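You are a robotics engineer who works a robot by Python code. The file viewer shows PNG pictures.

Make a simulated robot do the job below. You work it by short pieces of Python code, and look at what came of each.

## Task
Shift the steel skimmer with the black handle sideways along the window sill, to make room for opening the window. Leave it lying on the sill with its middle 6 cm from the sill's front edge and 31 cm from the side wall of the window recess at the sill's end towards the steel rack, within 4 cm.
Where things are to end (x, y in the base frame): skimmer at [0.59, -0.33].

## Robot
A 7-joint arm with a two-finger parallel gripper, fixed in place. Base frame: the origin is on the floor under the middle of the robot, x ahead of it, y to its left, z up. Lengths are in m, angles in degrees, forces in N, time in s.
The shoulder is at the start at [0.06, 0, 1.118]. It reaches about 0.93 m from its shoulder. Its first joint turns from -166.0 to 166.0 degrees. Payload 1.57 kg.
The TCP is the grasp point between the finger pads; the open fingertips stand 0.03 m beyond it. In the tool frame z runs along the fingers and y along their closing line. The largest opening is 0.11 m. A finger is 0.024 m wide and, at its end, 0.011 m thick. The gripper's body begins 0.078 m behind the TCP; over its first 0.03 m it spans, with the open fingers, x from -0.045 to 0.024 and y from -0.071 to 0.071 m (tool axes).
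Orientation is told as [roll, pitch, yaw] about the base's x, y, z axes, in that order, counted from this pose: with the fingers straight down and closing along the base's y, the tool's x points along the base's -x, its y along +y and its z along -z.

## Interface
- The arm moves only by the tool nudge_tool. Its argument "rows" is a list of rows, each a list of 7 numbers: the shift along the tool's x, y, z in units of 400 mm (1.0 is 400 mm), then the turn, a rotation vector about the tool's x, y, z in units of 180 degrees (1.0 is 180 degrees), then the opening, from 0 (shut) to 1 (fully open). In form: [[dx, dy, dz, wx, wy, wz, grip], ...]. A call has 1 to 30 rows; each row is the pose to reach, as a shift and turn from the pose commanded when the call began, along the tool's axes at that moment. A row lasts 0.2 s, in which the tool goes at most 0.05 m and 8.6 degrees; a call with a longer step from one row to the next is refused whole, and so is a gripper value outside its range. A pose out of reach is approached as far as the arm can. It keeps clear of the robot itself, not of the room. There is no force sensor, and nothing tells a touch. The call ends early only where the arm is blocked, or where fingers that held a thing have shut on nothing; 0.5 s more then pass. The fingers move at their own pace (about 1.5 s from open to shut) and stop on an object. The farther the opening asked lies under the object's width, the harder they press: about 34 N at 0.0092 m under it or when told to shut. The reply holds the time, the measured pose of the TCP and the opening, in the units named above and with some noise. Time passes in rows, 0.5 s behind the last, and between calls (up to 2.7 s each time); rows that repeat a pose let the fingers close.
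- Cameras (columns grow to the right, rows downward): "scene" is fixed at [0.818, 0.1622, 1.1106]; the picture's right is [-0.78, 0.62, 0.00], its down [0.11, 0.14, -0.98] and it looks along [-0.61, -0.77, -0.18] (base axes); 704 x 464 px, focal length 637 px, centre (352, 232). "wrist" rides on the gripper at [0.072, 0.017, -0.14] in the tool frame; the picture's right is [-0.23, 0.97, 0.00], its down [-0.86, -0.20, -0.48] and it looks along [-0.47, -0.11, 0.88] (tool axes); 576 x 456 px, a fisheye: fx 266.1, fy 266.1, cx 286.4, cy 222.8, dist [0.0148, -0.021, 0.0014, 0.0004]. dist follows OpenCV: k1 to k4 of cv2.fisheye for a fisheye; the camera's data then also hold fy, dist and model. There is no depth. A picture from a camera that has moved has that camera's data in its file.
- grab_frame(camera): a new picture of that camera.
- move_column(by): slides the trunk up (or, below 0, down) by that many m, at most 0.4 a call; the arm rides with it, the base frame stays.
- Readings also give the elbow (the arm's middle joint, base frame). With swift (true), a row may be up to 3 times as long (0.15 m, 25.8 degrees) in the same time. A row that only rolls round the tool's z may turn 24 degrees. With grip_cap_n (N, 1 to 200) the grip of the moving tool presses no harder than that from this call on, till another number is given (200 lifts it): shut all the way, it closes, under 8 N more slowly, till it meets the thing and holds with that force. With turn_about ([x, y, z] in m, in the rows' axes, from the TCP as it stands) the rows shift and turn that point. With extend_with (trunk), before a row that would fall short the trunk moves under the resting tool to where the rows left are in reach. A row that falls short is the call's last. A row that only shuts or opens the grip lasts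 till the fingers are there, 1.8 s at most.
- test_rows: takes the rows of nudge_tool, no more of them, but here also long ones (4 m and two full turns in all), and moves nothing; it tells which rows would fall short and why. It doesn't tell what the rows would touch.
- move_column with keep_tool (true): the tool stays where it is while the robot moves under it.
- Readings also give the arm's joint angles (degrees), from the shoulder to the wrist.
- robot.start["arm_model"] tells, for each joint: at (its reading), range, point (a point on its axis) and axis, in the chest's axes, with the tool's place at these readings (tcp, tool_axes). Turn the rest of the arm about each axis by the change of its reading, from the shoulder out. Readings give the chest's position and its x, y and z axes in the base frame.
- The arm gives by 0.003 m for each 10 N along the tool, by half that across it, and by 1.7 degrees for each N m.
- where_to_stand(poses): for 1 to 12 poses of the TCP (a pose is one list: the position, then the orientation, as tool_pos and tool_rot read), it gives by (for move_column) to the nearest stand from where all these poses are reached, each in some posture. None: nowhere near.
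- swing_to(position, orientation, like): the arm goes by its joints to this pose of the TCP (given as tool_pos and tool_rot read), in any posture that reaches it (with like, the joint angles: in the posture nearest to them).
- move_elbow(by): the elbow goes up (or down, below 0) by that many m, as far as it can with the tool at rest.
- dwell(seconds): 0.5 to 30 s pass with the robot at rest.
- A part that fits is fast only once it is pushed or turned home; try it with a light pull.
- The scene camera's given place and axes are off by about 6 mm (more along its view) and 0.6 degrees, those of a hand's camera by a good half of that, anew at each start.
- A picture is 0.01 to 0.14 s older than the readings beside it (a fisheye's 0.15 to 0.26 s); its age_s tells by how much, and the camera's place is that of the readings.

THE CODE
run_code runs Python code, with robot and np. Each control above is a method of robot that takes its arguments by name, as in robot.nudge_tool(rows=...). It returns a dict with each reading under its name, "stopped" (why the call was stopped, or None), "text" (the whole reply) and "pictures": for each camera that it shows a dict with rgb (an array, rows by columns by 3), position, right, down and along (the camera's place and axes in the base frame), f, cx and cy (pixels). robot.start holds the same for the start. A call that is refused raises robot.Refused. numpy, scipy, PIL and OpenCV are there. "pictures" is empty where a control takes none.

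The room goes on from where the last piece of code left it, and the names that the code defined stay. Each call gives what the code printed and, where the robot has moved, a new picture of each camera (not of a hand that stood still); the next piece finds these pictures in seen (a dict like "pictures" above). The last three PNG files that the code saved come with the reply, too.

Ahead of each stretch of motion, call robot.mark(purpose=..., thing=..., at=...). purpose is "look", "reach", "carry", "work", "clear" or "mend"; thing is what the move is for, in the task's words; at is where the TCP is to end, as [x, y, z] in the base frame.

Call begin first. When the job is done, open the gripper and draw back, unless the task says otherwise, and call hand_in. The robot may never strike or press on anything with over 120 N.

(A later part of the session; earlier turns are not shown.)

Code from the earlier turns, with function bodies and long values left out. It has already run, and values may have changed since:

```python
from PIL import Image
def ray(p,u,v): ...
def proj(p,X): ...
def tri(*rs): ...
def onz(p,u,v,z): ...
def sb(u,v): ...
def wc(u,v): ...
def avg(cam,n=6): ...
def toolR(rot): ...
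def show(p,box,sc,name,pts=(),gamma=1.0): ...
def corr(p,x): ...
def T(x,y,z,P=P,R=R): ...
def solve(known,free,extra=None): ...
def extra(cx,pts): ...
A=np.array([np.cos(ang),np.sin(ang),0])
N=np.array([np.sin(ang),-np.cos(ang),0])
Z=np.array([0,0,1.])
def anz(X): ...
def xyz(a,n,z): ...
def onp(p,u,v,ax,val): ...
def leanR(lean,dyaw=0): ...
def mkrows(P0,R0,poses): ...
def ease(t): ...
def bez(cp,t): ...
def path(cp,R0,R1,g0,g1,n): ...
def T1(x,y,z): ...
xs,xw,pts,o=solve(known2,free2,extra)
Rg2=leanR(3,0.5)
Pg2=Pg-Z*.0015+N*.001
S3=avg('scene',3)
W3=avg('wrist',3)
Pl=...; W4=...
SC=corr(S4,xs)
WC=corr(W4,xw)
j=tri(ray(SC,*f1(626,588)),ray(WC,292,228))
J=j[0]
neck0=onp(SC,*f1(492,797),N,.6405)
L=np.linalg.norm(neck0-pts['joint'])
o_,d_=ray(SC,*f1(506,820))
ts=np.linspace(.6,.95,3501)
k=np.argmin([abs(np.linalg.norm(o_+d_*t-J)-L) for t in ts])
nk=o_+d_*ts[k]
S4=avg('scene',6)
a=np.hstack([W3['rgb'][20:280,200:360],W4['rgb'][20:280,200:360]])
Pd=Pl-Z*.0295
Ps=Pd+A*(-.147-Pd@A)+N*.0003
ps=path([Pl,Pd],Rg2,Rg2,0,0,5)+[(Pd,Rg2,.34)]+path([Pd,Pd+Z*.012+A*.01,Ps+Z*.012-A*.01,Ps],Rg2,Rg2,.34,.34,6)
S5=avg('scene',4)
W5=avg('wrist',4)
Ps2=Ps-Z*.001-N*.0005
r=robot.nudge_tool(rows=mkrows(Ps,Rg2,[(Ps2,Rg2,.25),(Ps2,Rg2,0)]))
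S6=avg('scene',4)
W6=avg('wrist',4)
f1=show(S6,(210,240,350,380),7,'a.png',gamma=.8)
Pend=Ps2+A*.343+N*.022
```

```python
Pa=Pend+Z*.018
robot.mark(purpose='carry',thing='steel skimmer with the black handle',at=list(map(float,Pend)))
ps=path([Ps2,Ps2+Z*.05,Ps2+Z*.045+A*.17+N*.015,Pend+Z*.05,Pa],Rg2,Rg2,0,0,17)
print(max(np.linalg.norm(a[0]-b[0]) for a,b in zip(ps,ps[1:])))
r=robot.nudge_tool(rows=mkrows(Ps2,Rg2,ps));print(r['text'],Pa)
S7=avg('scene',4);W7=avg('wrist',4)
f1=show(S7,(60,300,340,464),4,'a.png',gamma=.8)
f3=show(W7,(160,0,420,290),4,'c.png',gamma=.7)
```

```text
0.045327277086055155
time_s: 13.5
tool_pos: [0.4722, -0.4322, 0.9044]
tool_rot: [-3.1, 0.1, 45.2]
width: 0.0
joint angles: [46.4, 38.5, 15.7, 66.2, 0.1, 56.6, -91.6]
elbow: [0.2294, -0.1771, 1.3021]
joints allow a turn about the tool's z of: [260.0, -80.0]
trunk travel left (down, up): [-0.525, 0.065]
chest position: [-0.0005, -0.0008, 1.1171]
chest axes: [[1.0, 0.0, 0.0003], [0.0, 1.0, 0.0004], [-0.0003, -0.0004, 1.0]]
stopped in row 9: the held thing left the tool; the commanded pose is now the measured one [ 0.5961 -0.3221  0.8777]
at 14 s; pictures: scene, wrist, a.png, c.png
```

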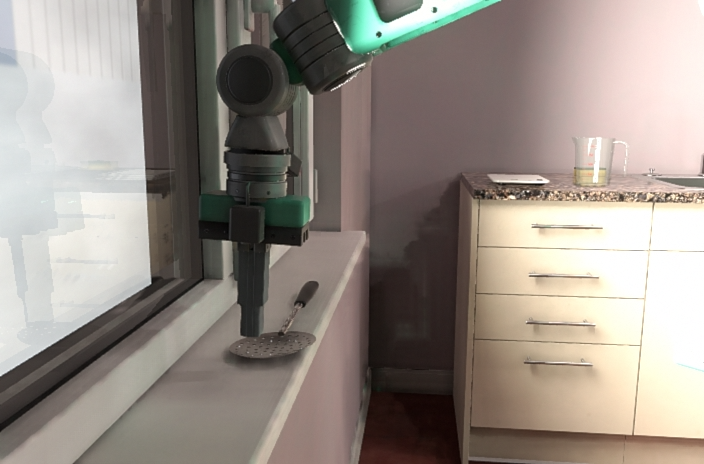

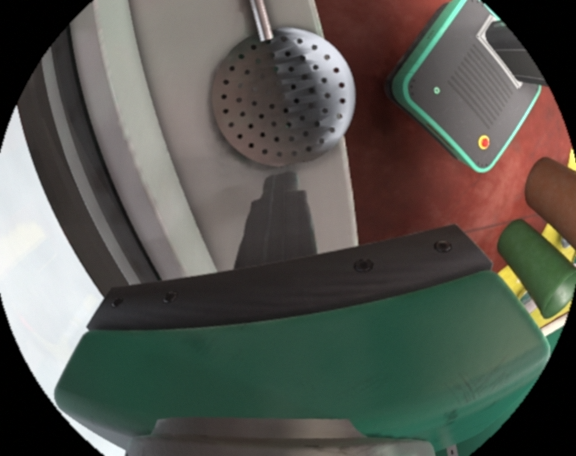

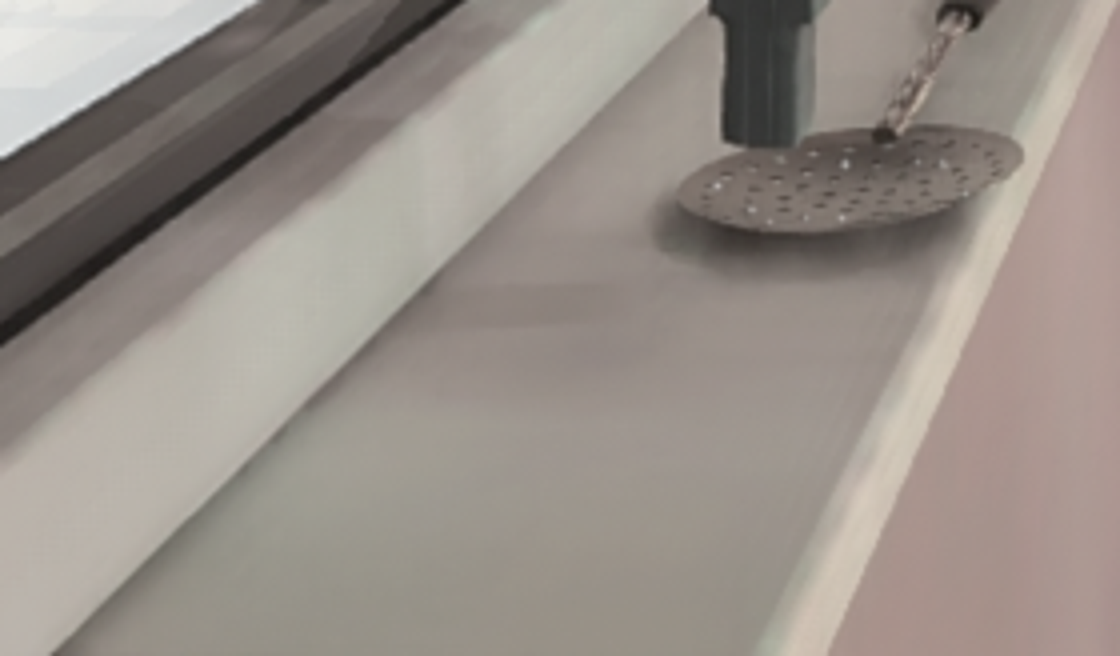

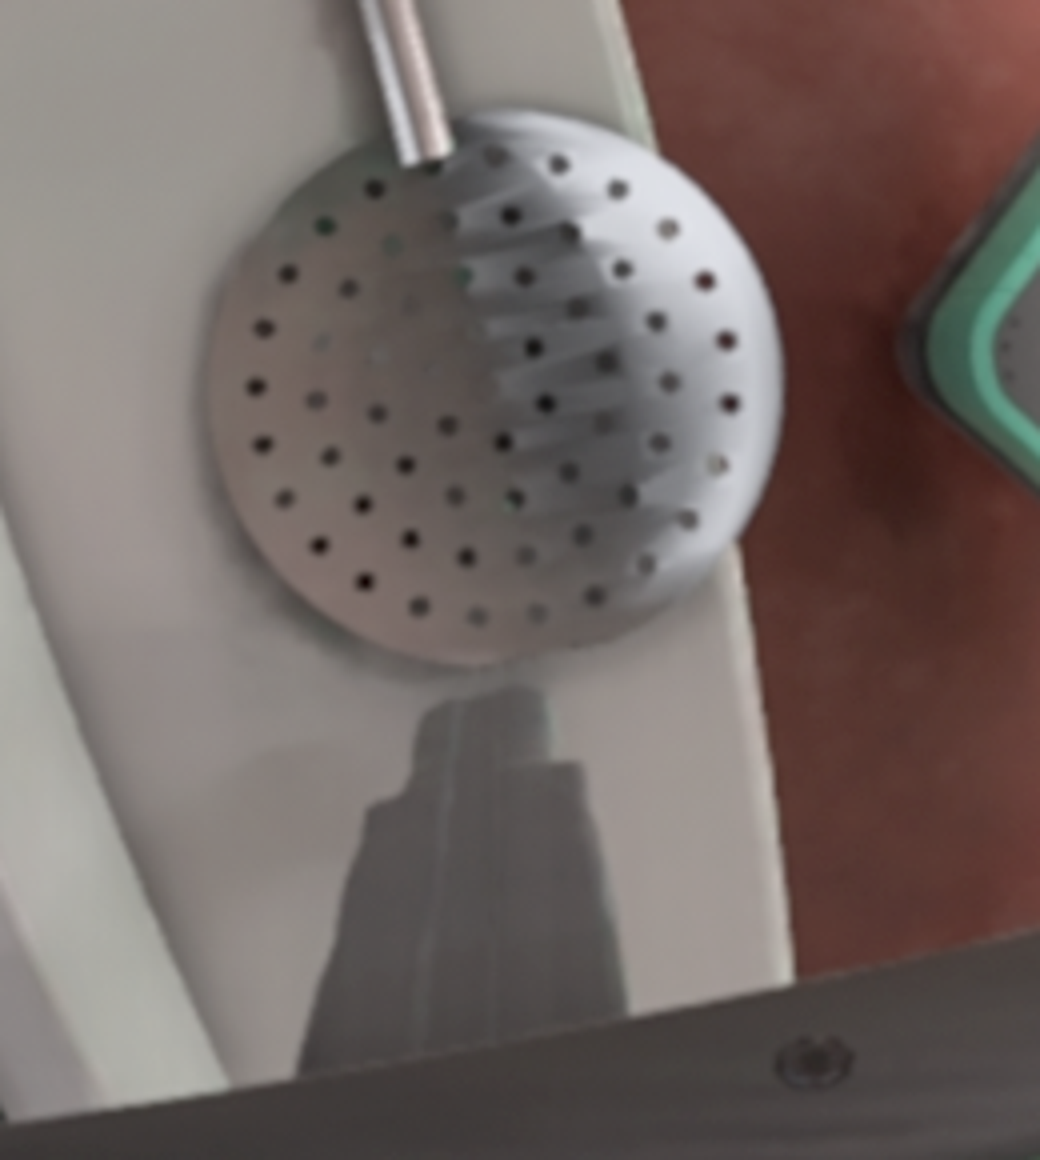

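```python
r7=r
SC=corr(S7,xs);WC=corr(W7,xw)
nk=tri(ray(SC,*f1(884,134)),ray(WC,*f3(427,160)));print('neck',anz(nk[0]),nk[1])
tp=tri(ray(SC,*f1(815,233)),ray(WC,*f3(560,652)));print('tip',anz(tp[0]),tp[1])
print('shaft',anz(onz(WC,*f3(385,0),.8365)),anz(onz(WC,*f3(427,160),.8365)))
print('joint',anz(onz(SC,*f1(958,17),.837)))
print('edge',[anz(onz(WC,*f3(*q),.826)) for q in ((620,0),(740,550),(795,980))],'back',[anz(onz(WC,*f3(*q),.829)) for q in ((10,520),(100,790),(228,1080))])
f2=show(S7,(260,270,340,350),12,'a.png',gamma=.7)
f5=show(S6,(270,290,330,345),16,'b.png',gamma=.6)
```

```text
neck [-0.0734  0.6313  0.8381] [np.float64(0.000264200845975055), np.float64(0.0002642008459750049)]
tip [0.0216 0.6293 0.8419] [np.float64(0.000691829044752047), np.float64(0.0006918290447521211)]
shaft [-0.1073  0.6316  0.8365] [-0.0737  0.6317  0.8365]
joint [-0.2074  0.6324  0.837 ]
edge [array([-0.1006,  0.5904,  0.826 ]), array([0.012 , 0.5904, 0.826 ]), array([0.1155, 0.5905, 0.826 ])] back [array([-0.0313,  0.7349,  0.829 ]), array([0.0329, 0.737 , 0.829 ]), array([0.1176, 0.7365, 0.829 ])]
at 14 s; pictures: a.png, b.png
```

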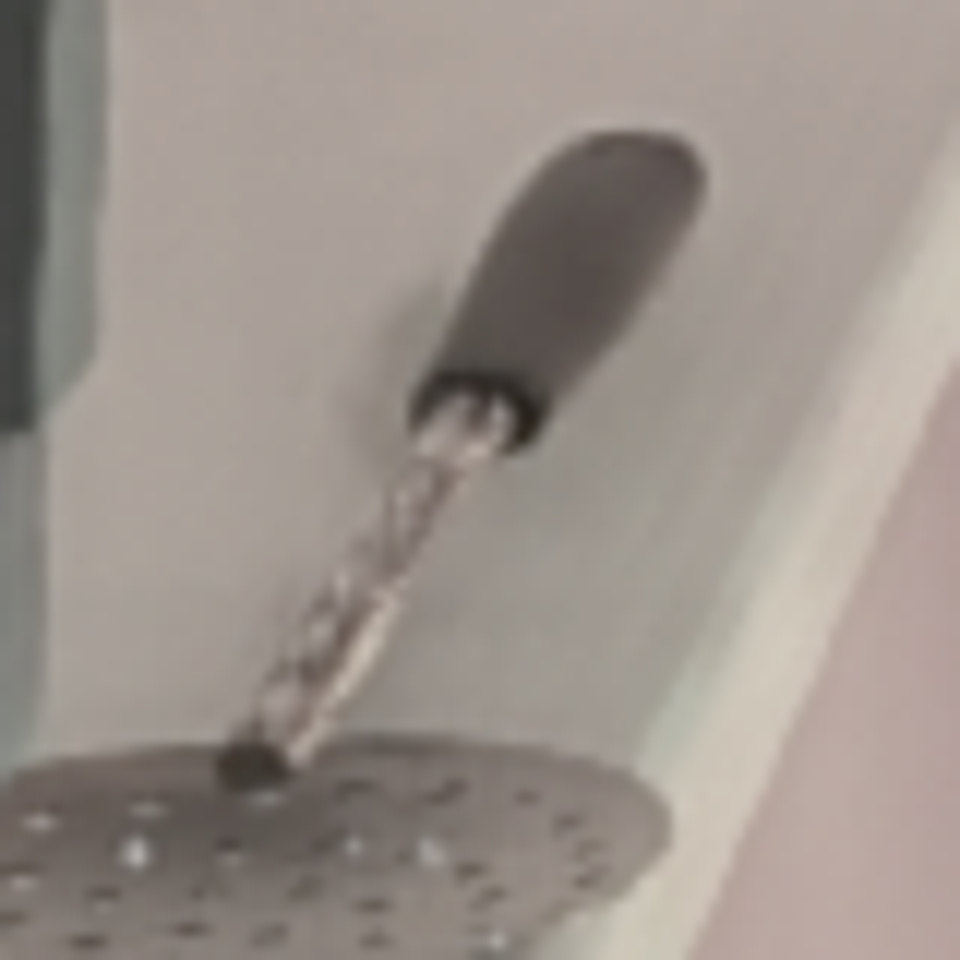

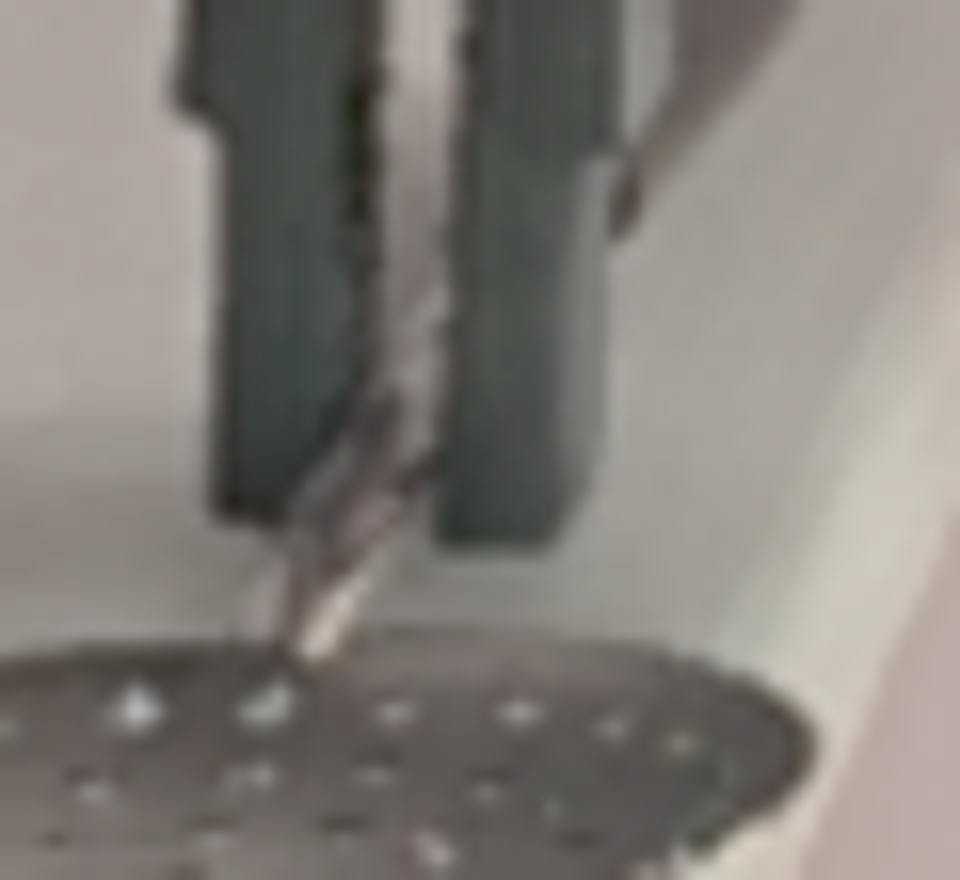

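```python
print('joint',anz(onz(SC,*f2(480,413),.837)))
P7=np.array(r7['tool_pos']);R7=toolR(r7['tool_rot'])
Rg3=leanR(2.2,0.4)
Ph=xyz(-.235,.6325,.8294)-Rg3[:,2]*.03
ps=path([P7,xyz(-.11,.632,.910),xyz(-.14,.631,.874),xyz(-.226,.631,.866),Ph],R7,Rg3,0,0,12)
ps=[(p,q,min(.38,.095*(i+1))) for i,(p,q,g) in enumerate(ps)]
for p,q,g in ps:
    wc_=anz(p-q[:,2]*.243);t=anz(p+q[:,2]*.03);print(t,g,round(np.hypot(.666-wc_[1],max(0,1.147-wc_[2]))-.04,3))
    assert t[0]<-.10 or t[2]>.857
robot.mark(purpose='mend',thing='steel skimmer with the black handle',at=list(map(float,Ph)))
r=robot.nudge_tool(rows=mkrows(P7,R7,ps));print(r['text'],Ph)
S8=avg('scene',4);W8=avg('wrist',4)
f1=show(S8,(220,230,360,370),7,'a.png',gamma=.8)
f3=show(W8,(160,0,420,290),4,'c.png',gamma=.7)
```

```text
joint [-0.207   0.6317  0.837 ]
[0.0197 0.6405 0.8748] 0.095 0.0
[-0.0078  0.639   0.8748] 0.19 0.001
[-0.0435  0.6372  0.8729] 0.28500000000000003 0.003
[-0.0809  0.6355  0.8679] 0.38 0.005
[-0.1166  0.6341  0.8604] 0.38 0.007
[-0.1493  0.6332  0.852 ] 0.38 0.011
[-0.1784  0.6327  0.8443] 0.38 0.014
[-0.2025  0.6325  0.8382] 0.38 0.018
[-0.22    0.6324  0.8341] 0.38 0.02
[-0.23    0.6324  0.8314] 0.38 0.022
[-0.2341  0.6325  0.8299] 0.38 0.022
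[-0.235   0.6325  0.8294] 0.38 0.023
time_s: 16.2
tool_pos: [0.2778, -0.6124, 0.8615]
tool_rot: [-1.9, -0.2, 45.1]
width: 0.0413
joint angles: [71.1, 57.7, 9.9, 47.3, -2.4, 63.3, -114.0]
elbow: [0.1559, -0.275, 1.2235]
joints allow a turn about the tool's z of: [280.0, -50.0]
trunk travel left (down, up): [-0.525, 0.065]
chest position: [0.0006, 0.0009, 1.119]
chest axes: [[1.0, 0.0009, -0.0001], [-0.0009, 1.0, -0.0005], [0.0001, 0.0005, 1.0]] [ 0.2781 -0.6136  0.8594]
at 16 s; pictures: scene, wrist, a.png, c.png
```

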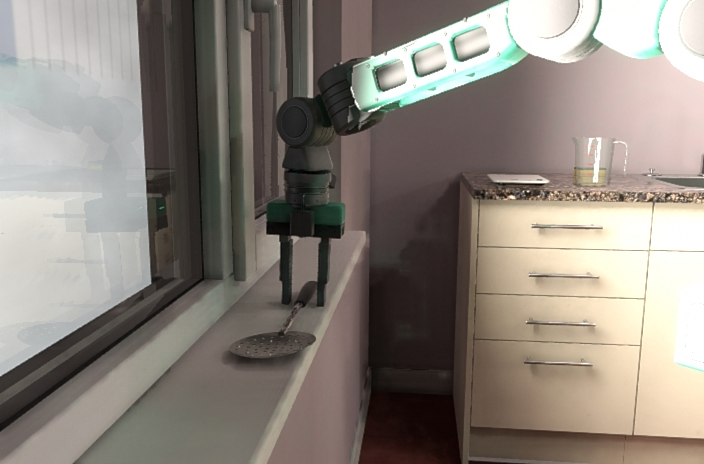

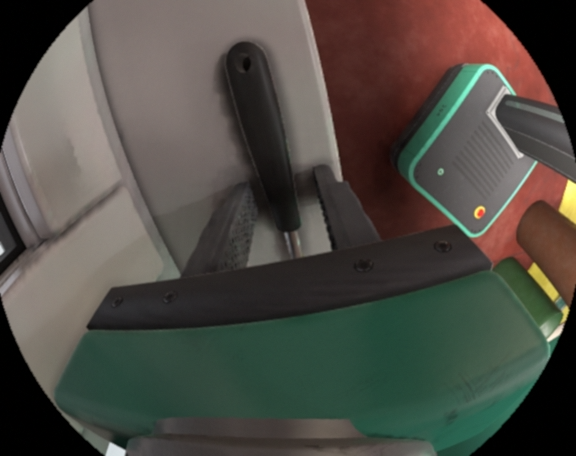

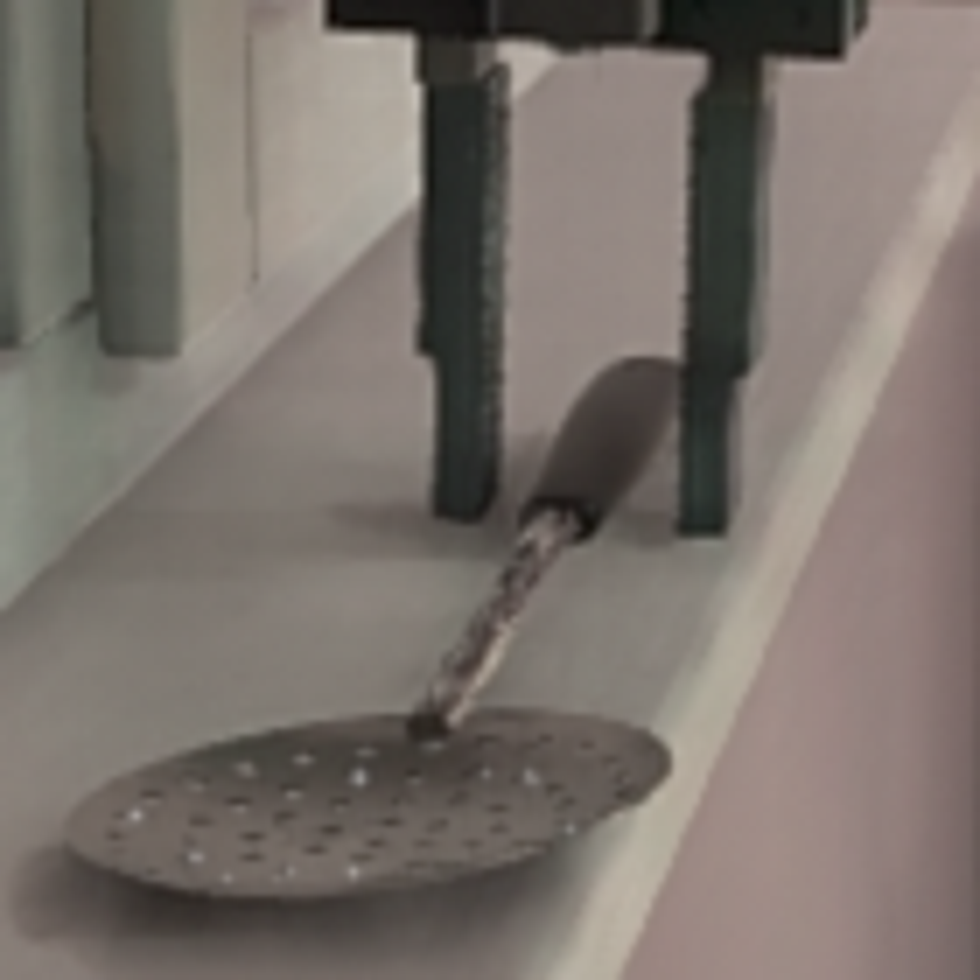

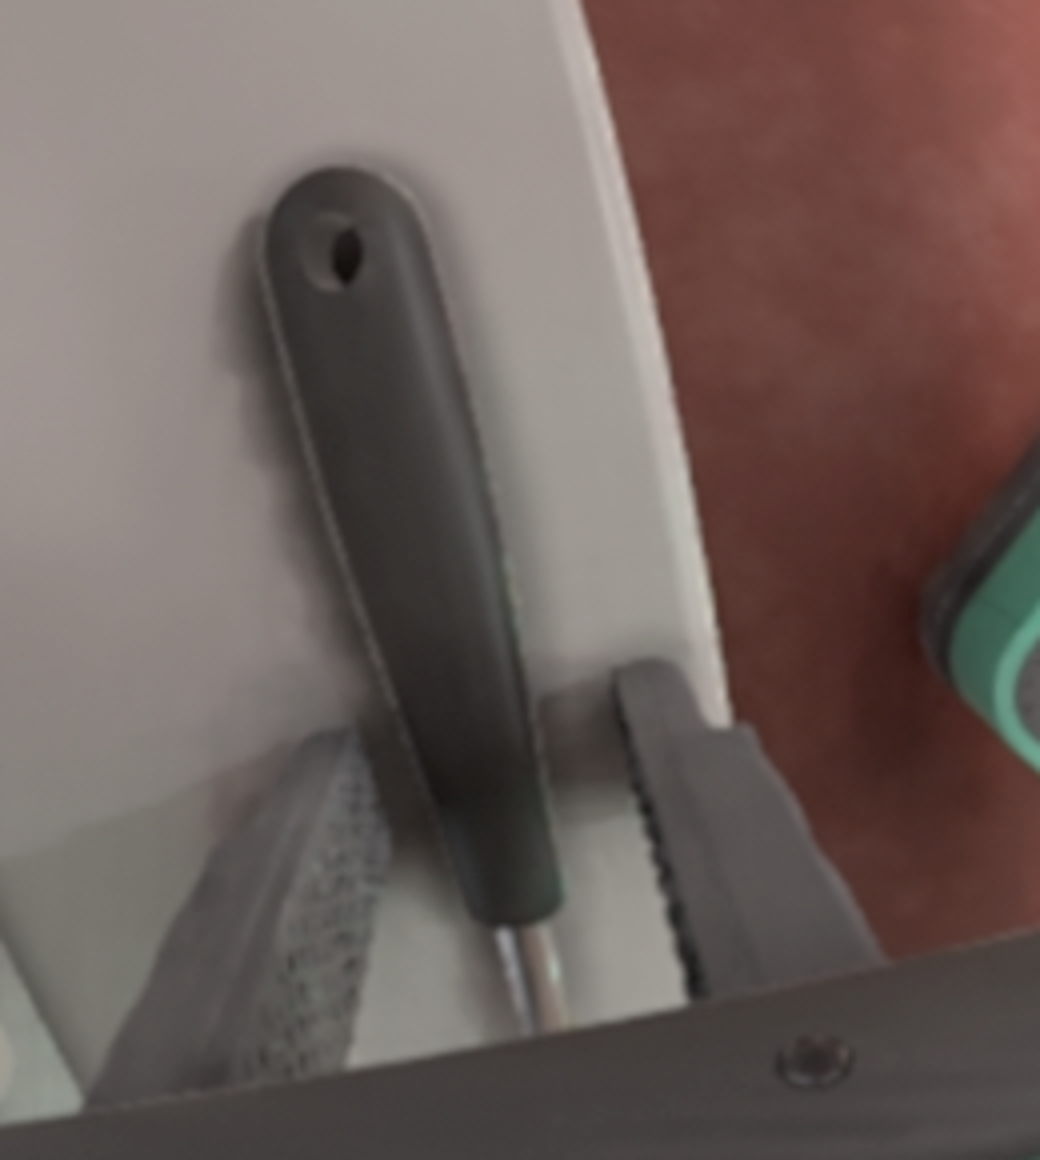

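```python
Ph2=Ph+Z*.0006+N*.001
r=robot.nudge_tool(rows=mkrows(Ph,Rg3,[(Ph2,Rg3,.3),(Ph2,Rg3,0)]));print(r['text'])
if .016<r['width']<.024 and not r['stopped']:
    Pend=Ph2+A*.336+N*.0175+Z*.0005
    robot.mark(purpose='carry',thing='steel skimmer with the black handle',at=list(map(float,Pend)))
    n=18;ps=[]
    for i in range(1,n+1):
        t=i/n;e=ease(t)
        h=.007*ease(min(1,i/3))*ease(min(1,(n-i)/4))
        ps.append((Ph2+A*.336*e+N*.0175*e+Z*(.0005*e+h),Rg3,0))
    r=robot.nudge_tool(rows=mkrows(Ph2,Rg3,ps));print(r['text'],Pend)
r9=r
S9=avg('scene',4);W9=avg('wrist',4)
f1=show(S9,(60,300,340,464),4,'a.png',gamma=.8)
f3=show(W9,(160,0,420,290),4,'c.png',gamma=.7)
```

```text
time_s: 17.3
tool_pos: [0.2778, -0.6138, 0.8611]
tool_rot: [-2.1, 0.1, 45.1]
width: 0.021
joint angles: [71.1, 58.0, 9.8, 47.0, -2.0, 63.3, -114.6]
elbow: [0.1555, -0.2773, 1.225]
joints allow a turn about the tool's z of: [280.0, -50.0]
trunk travel left (down, up): [-0.525, 0.065]
chest position: [-0.0015, 0.0009, 1.1178]
chest axes: [[1.0, -0.0008, 0.0004], [0.0008, 1.0, -0.0003], [-0.0004, 0.0003, 1.0]]
time_s: 21.2
tool_pos: [0.5272, -0.3901, 0.8609]
tool_rot: [-2.2, 0.2, 45.2]
width: 0.021
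joint angles: [39.7, 45.4, 16.3, 60.5, 0.5, 55.6, -85.4]
elbow: [0.2653, -0.1726, 1.2671]
joints allow a turn about the tool's z of: [250.0, -80.0]
trunk travel left (down, up): [-0.525, 0.065]
chest position: [-0.0014, 0.0007, 1.1178]
chest axes: [[1.0, -0.0006, 0.0002], [0.0006, 1.0, 0.0], [-0.0002, 0.0, 1.0]] [ 0.5296 -0.39    0.8605]
at 21 s; pictures: scene, wrist, a.png, c.png
```

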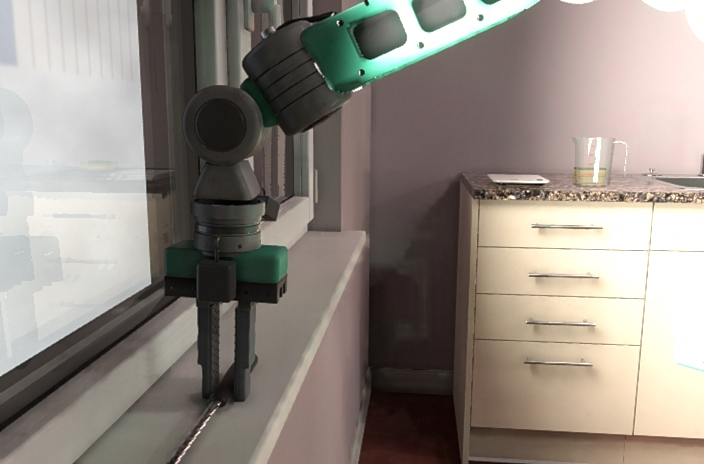

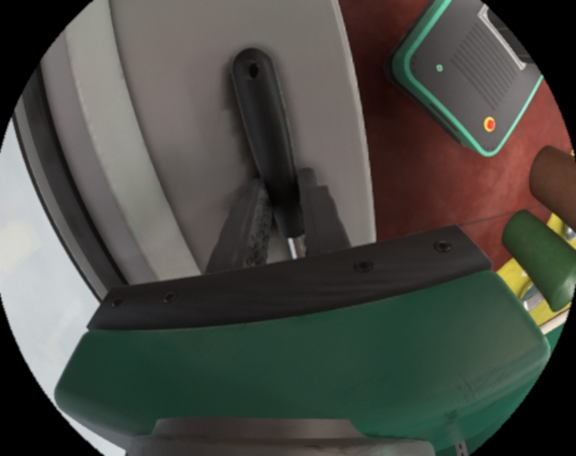

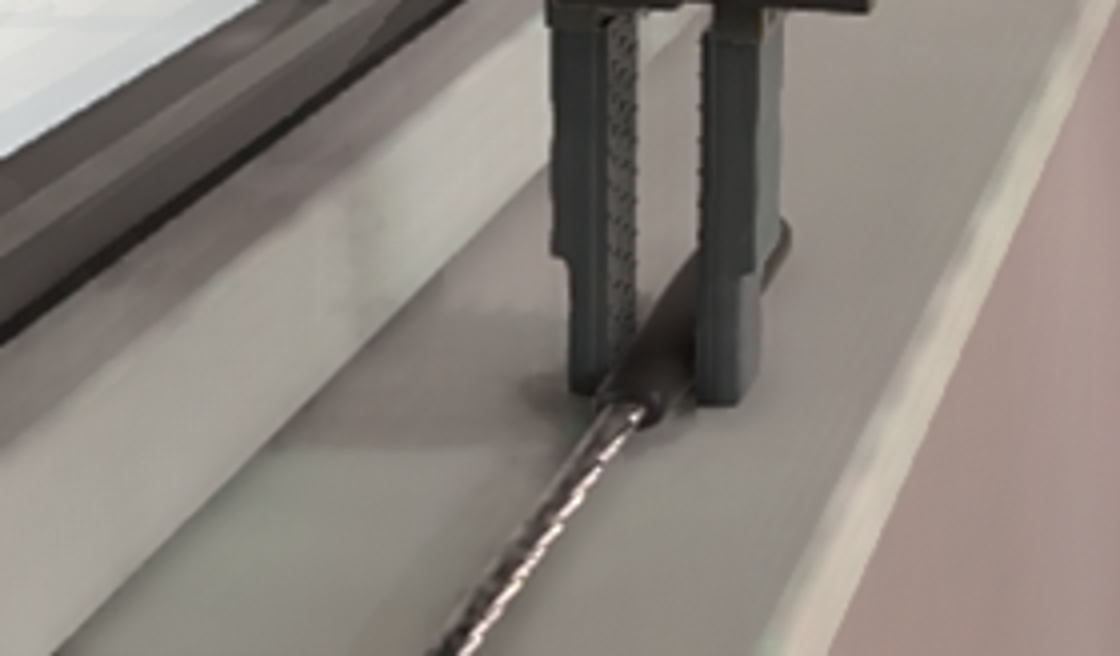

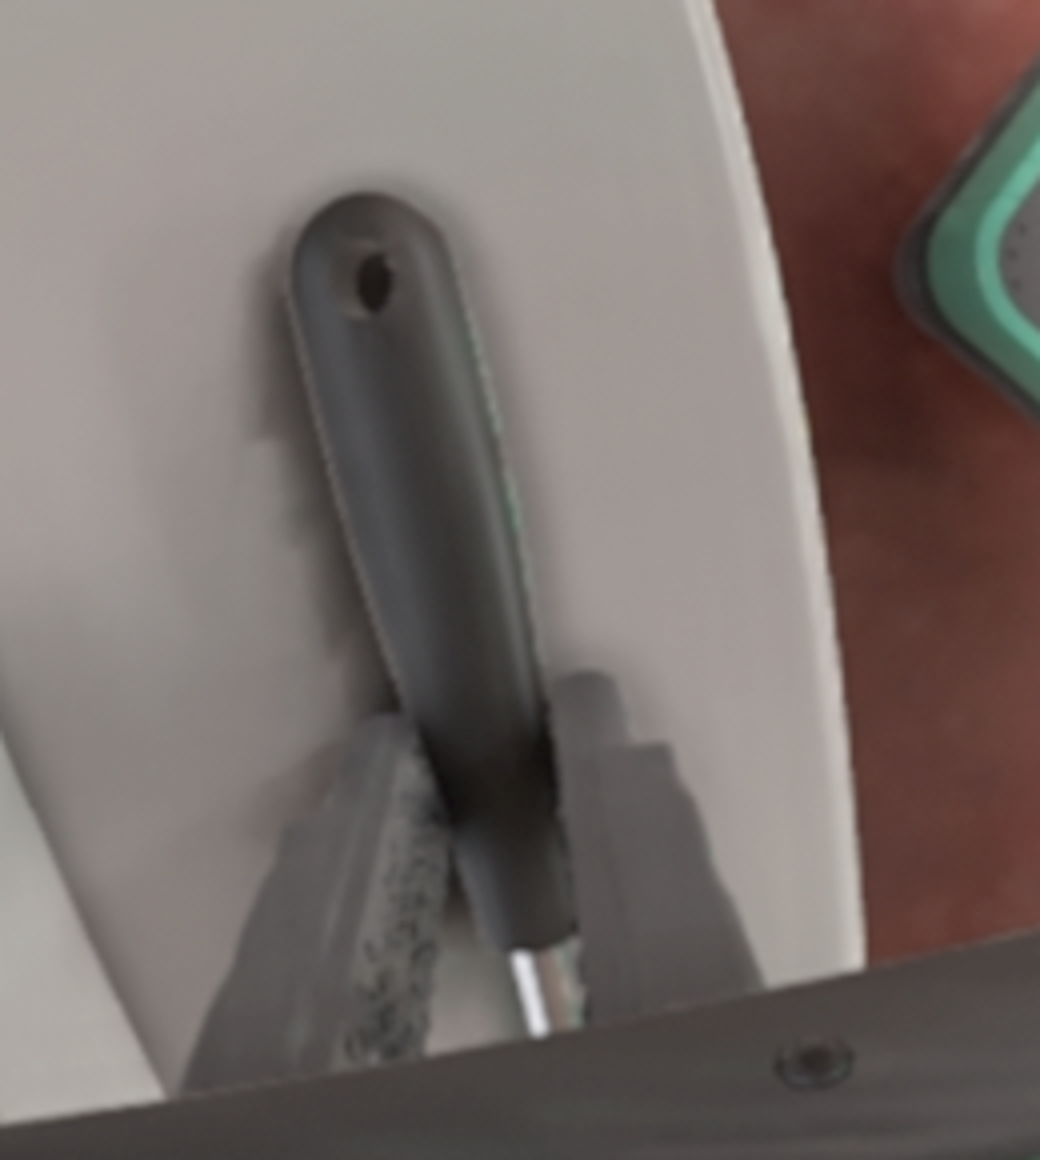

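```python
SC=corr(S9,xs);WC=corr(W9,xw)
J,e=tri(ray(SC,*f1(629,409)),ray(WC,*f3(542,944)));print('joint',anz(J),e)
Hh=onz(WC,*f3(362,278),.8415);print('hole',anz(Hh))
Sx=onz(SC,*f1(450,654),.8375);print('shaft',anz(Sx))
u=(Sx-J);u[2]=0;u/=np.linalg.norm(u);M=J+u*.055;print('middle',M,'from edge',M@N-.5905)
if np.linalg.norm(M[:2]-[.59,-.33])<.015:
    Pout=Pend+Z*.14-N*.13
    robot.mark(purpose='clear',thing='steel skimmer with the black handle',at=list(map(float,Pout)))
    ps=[(Pend,Rg3,.36)]+path([Pend,Pend+Z*.11,Pout],Rg3,Rg3,.36,1,9)
    r=robot.nudge_tool(rows=mkrows(Pend,Rg3,ps));print(r['text'])
    S10=avg('scene',4);W10=avg('wrist',4)
    f1=show(S10,(60,300,340,464),4,'a.png',gamma=.8)
    f3=show(W10,(40,60,340,340),4,'c.png',gamma=.7)
```

```text
joint [0.1304 0.6488 0.8382] [np.float64(0.0004622808474300517), np.float64(0.00046228084743012957)]
hole [0.0199 0.6492 0.8415]
shaft [0.2409 0.6505 0.8375]
middle [ 0.5893 -0.3303  0.8382] from edge 0.05916912790131934
time_s: 24.1
tool_pos: [0.4358, -0.2987, 0.9977]
tool_rot: [-2.3, 0.1, 45.2]
width: 0.1101
joint angles: [38.0, 8.3, 20.1, 91.4, 0.8, 57.8, -83.9]
elbow: [0.1634, -0.082, 1.3916]
joints allow a turn about the tool's z of: [250.0, -80.0]
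trunk travel left (down, up): [-0.525, 0.065]
chest position: [-0.0011, 0.0007, 1.1178]
chest axes: [[1.0, 0.0, 0.0], [0.0, 1.0, 0.0], [0.0, 0.0, 1.0]]
at 24 s; pictures: scene, wrist, a.png, c.png
```

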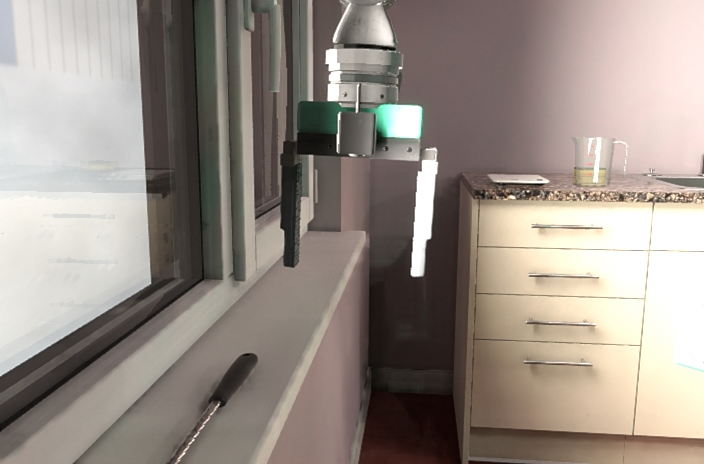

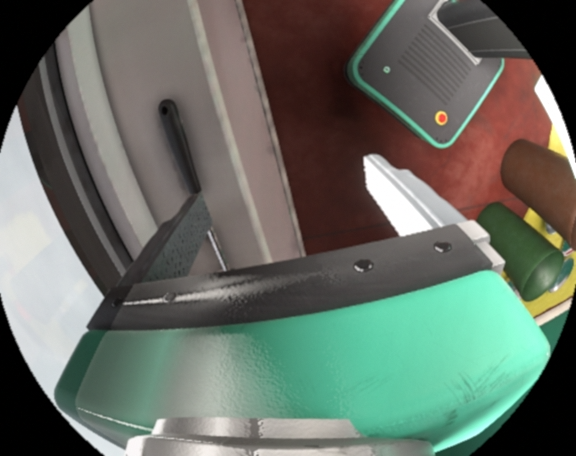

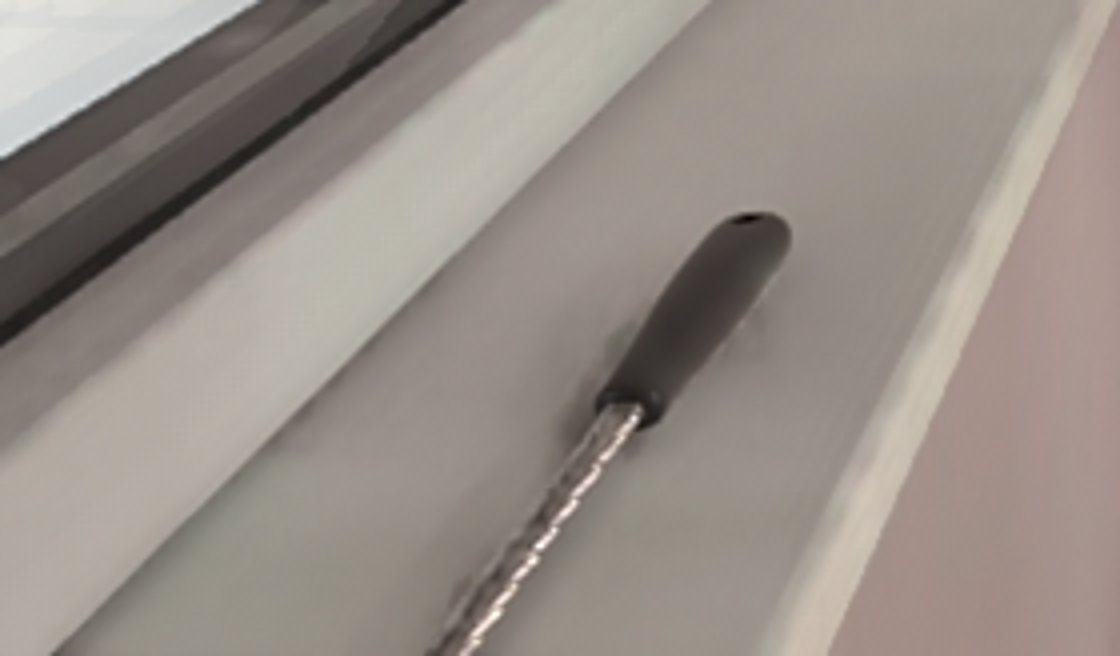

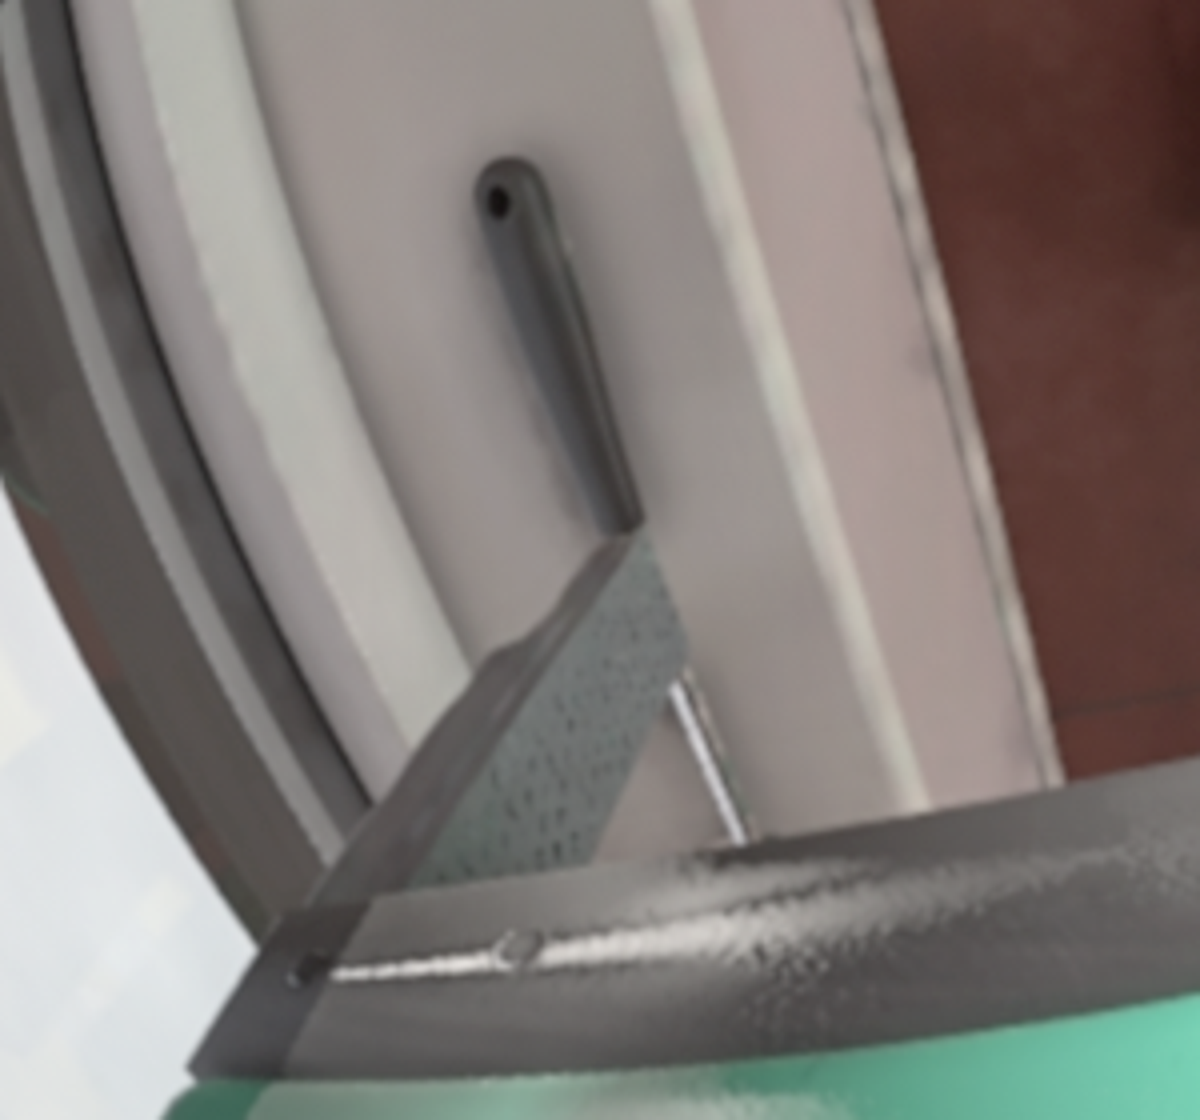

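Request:
hand_in()

```text
Handed in.
```

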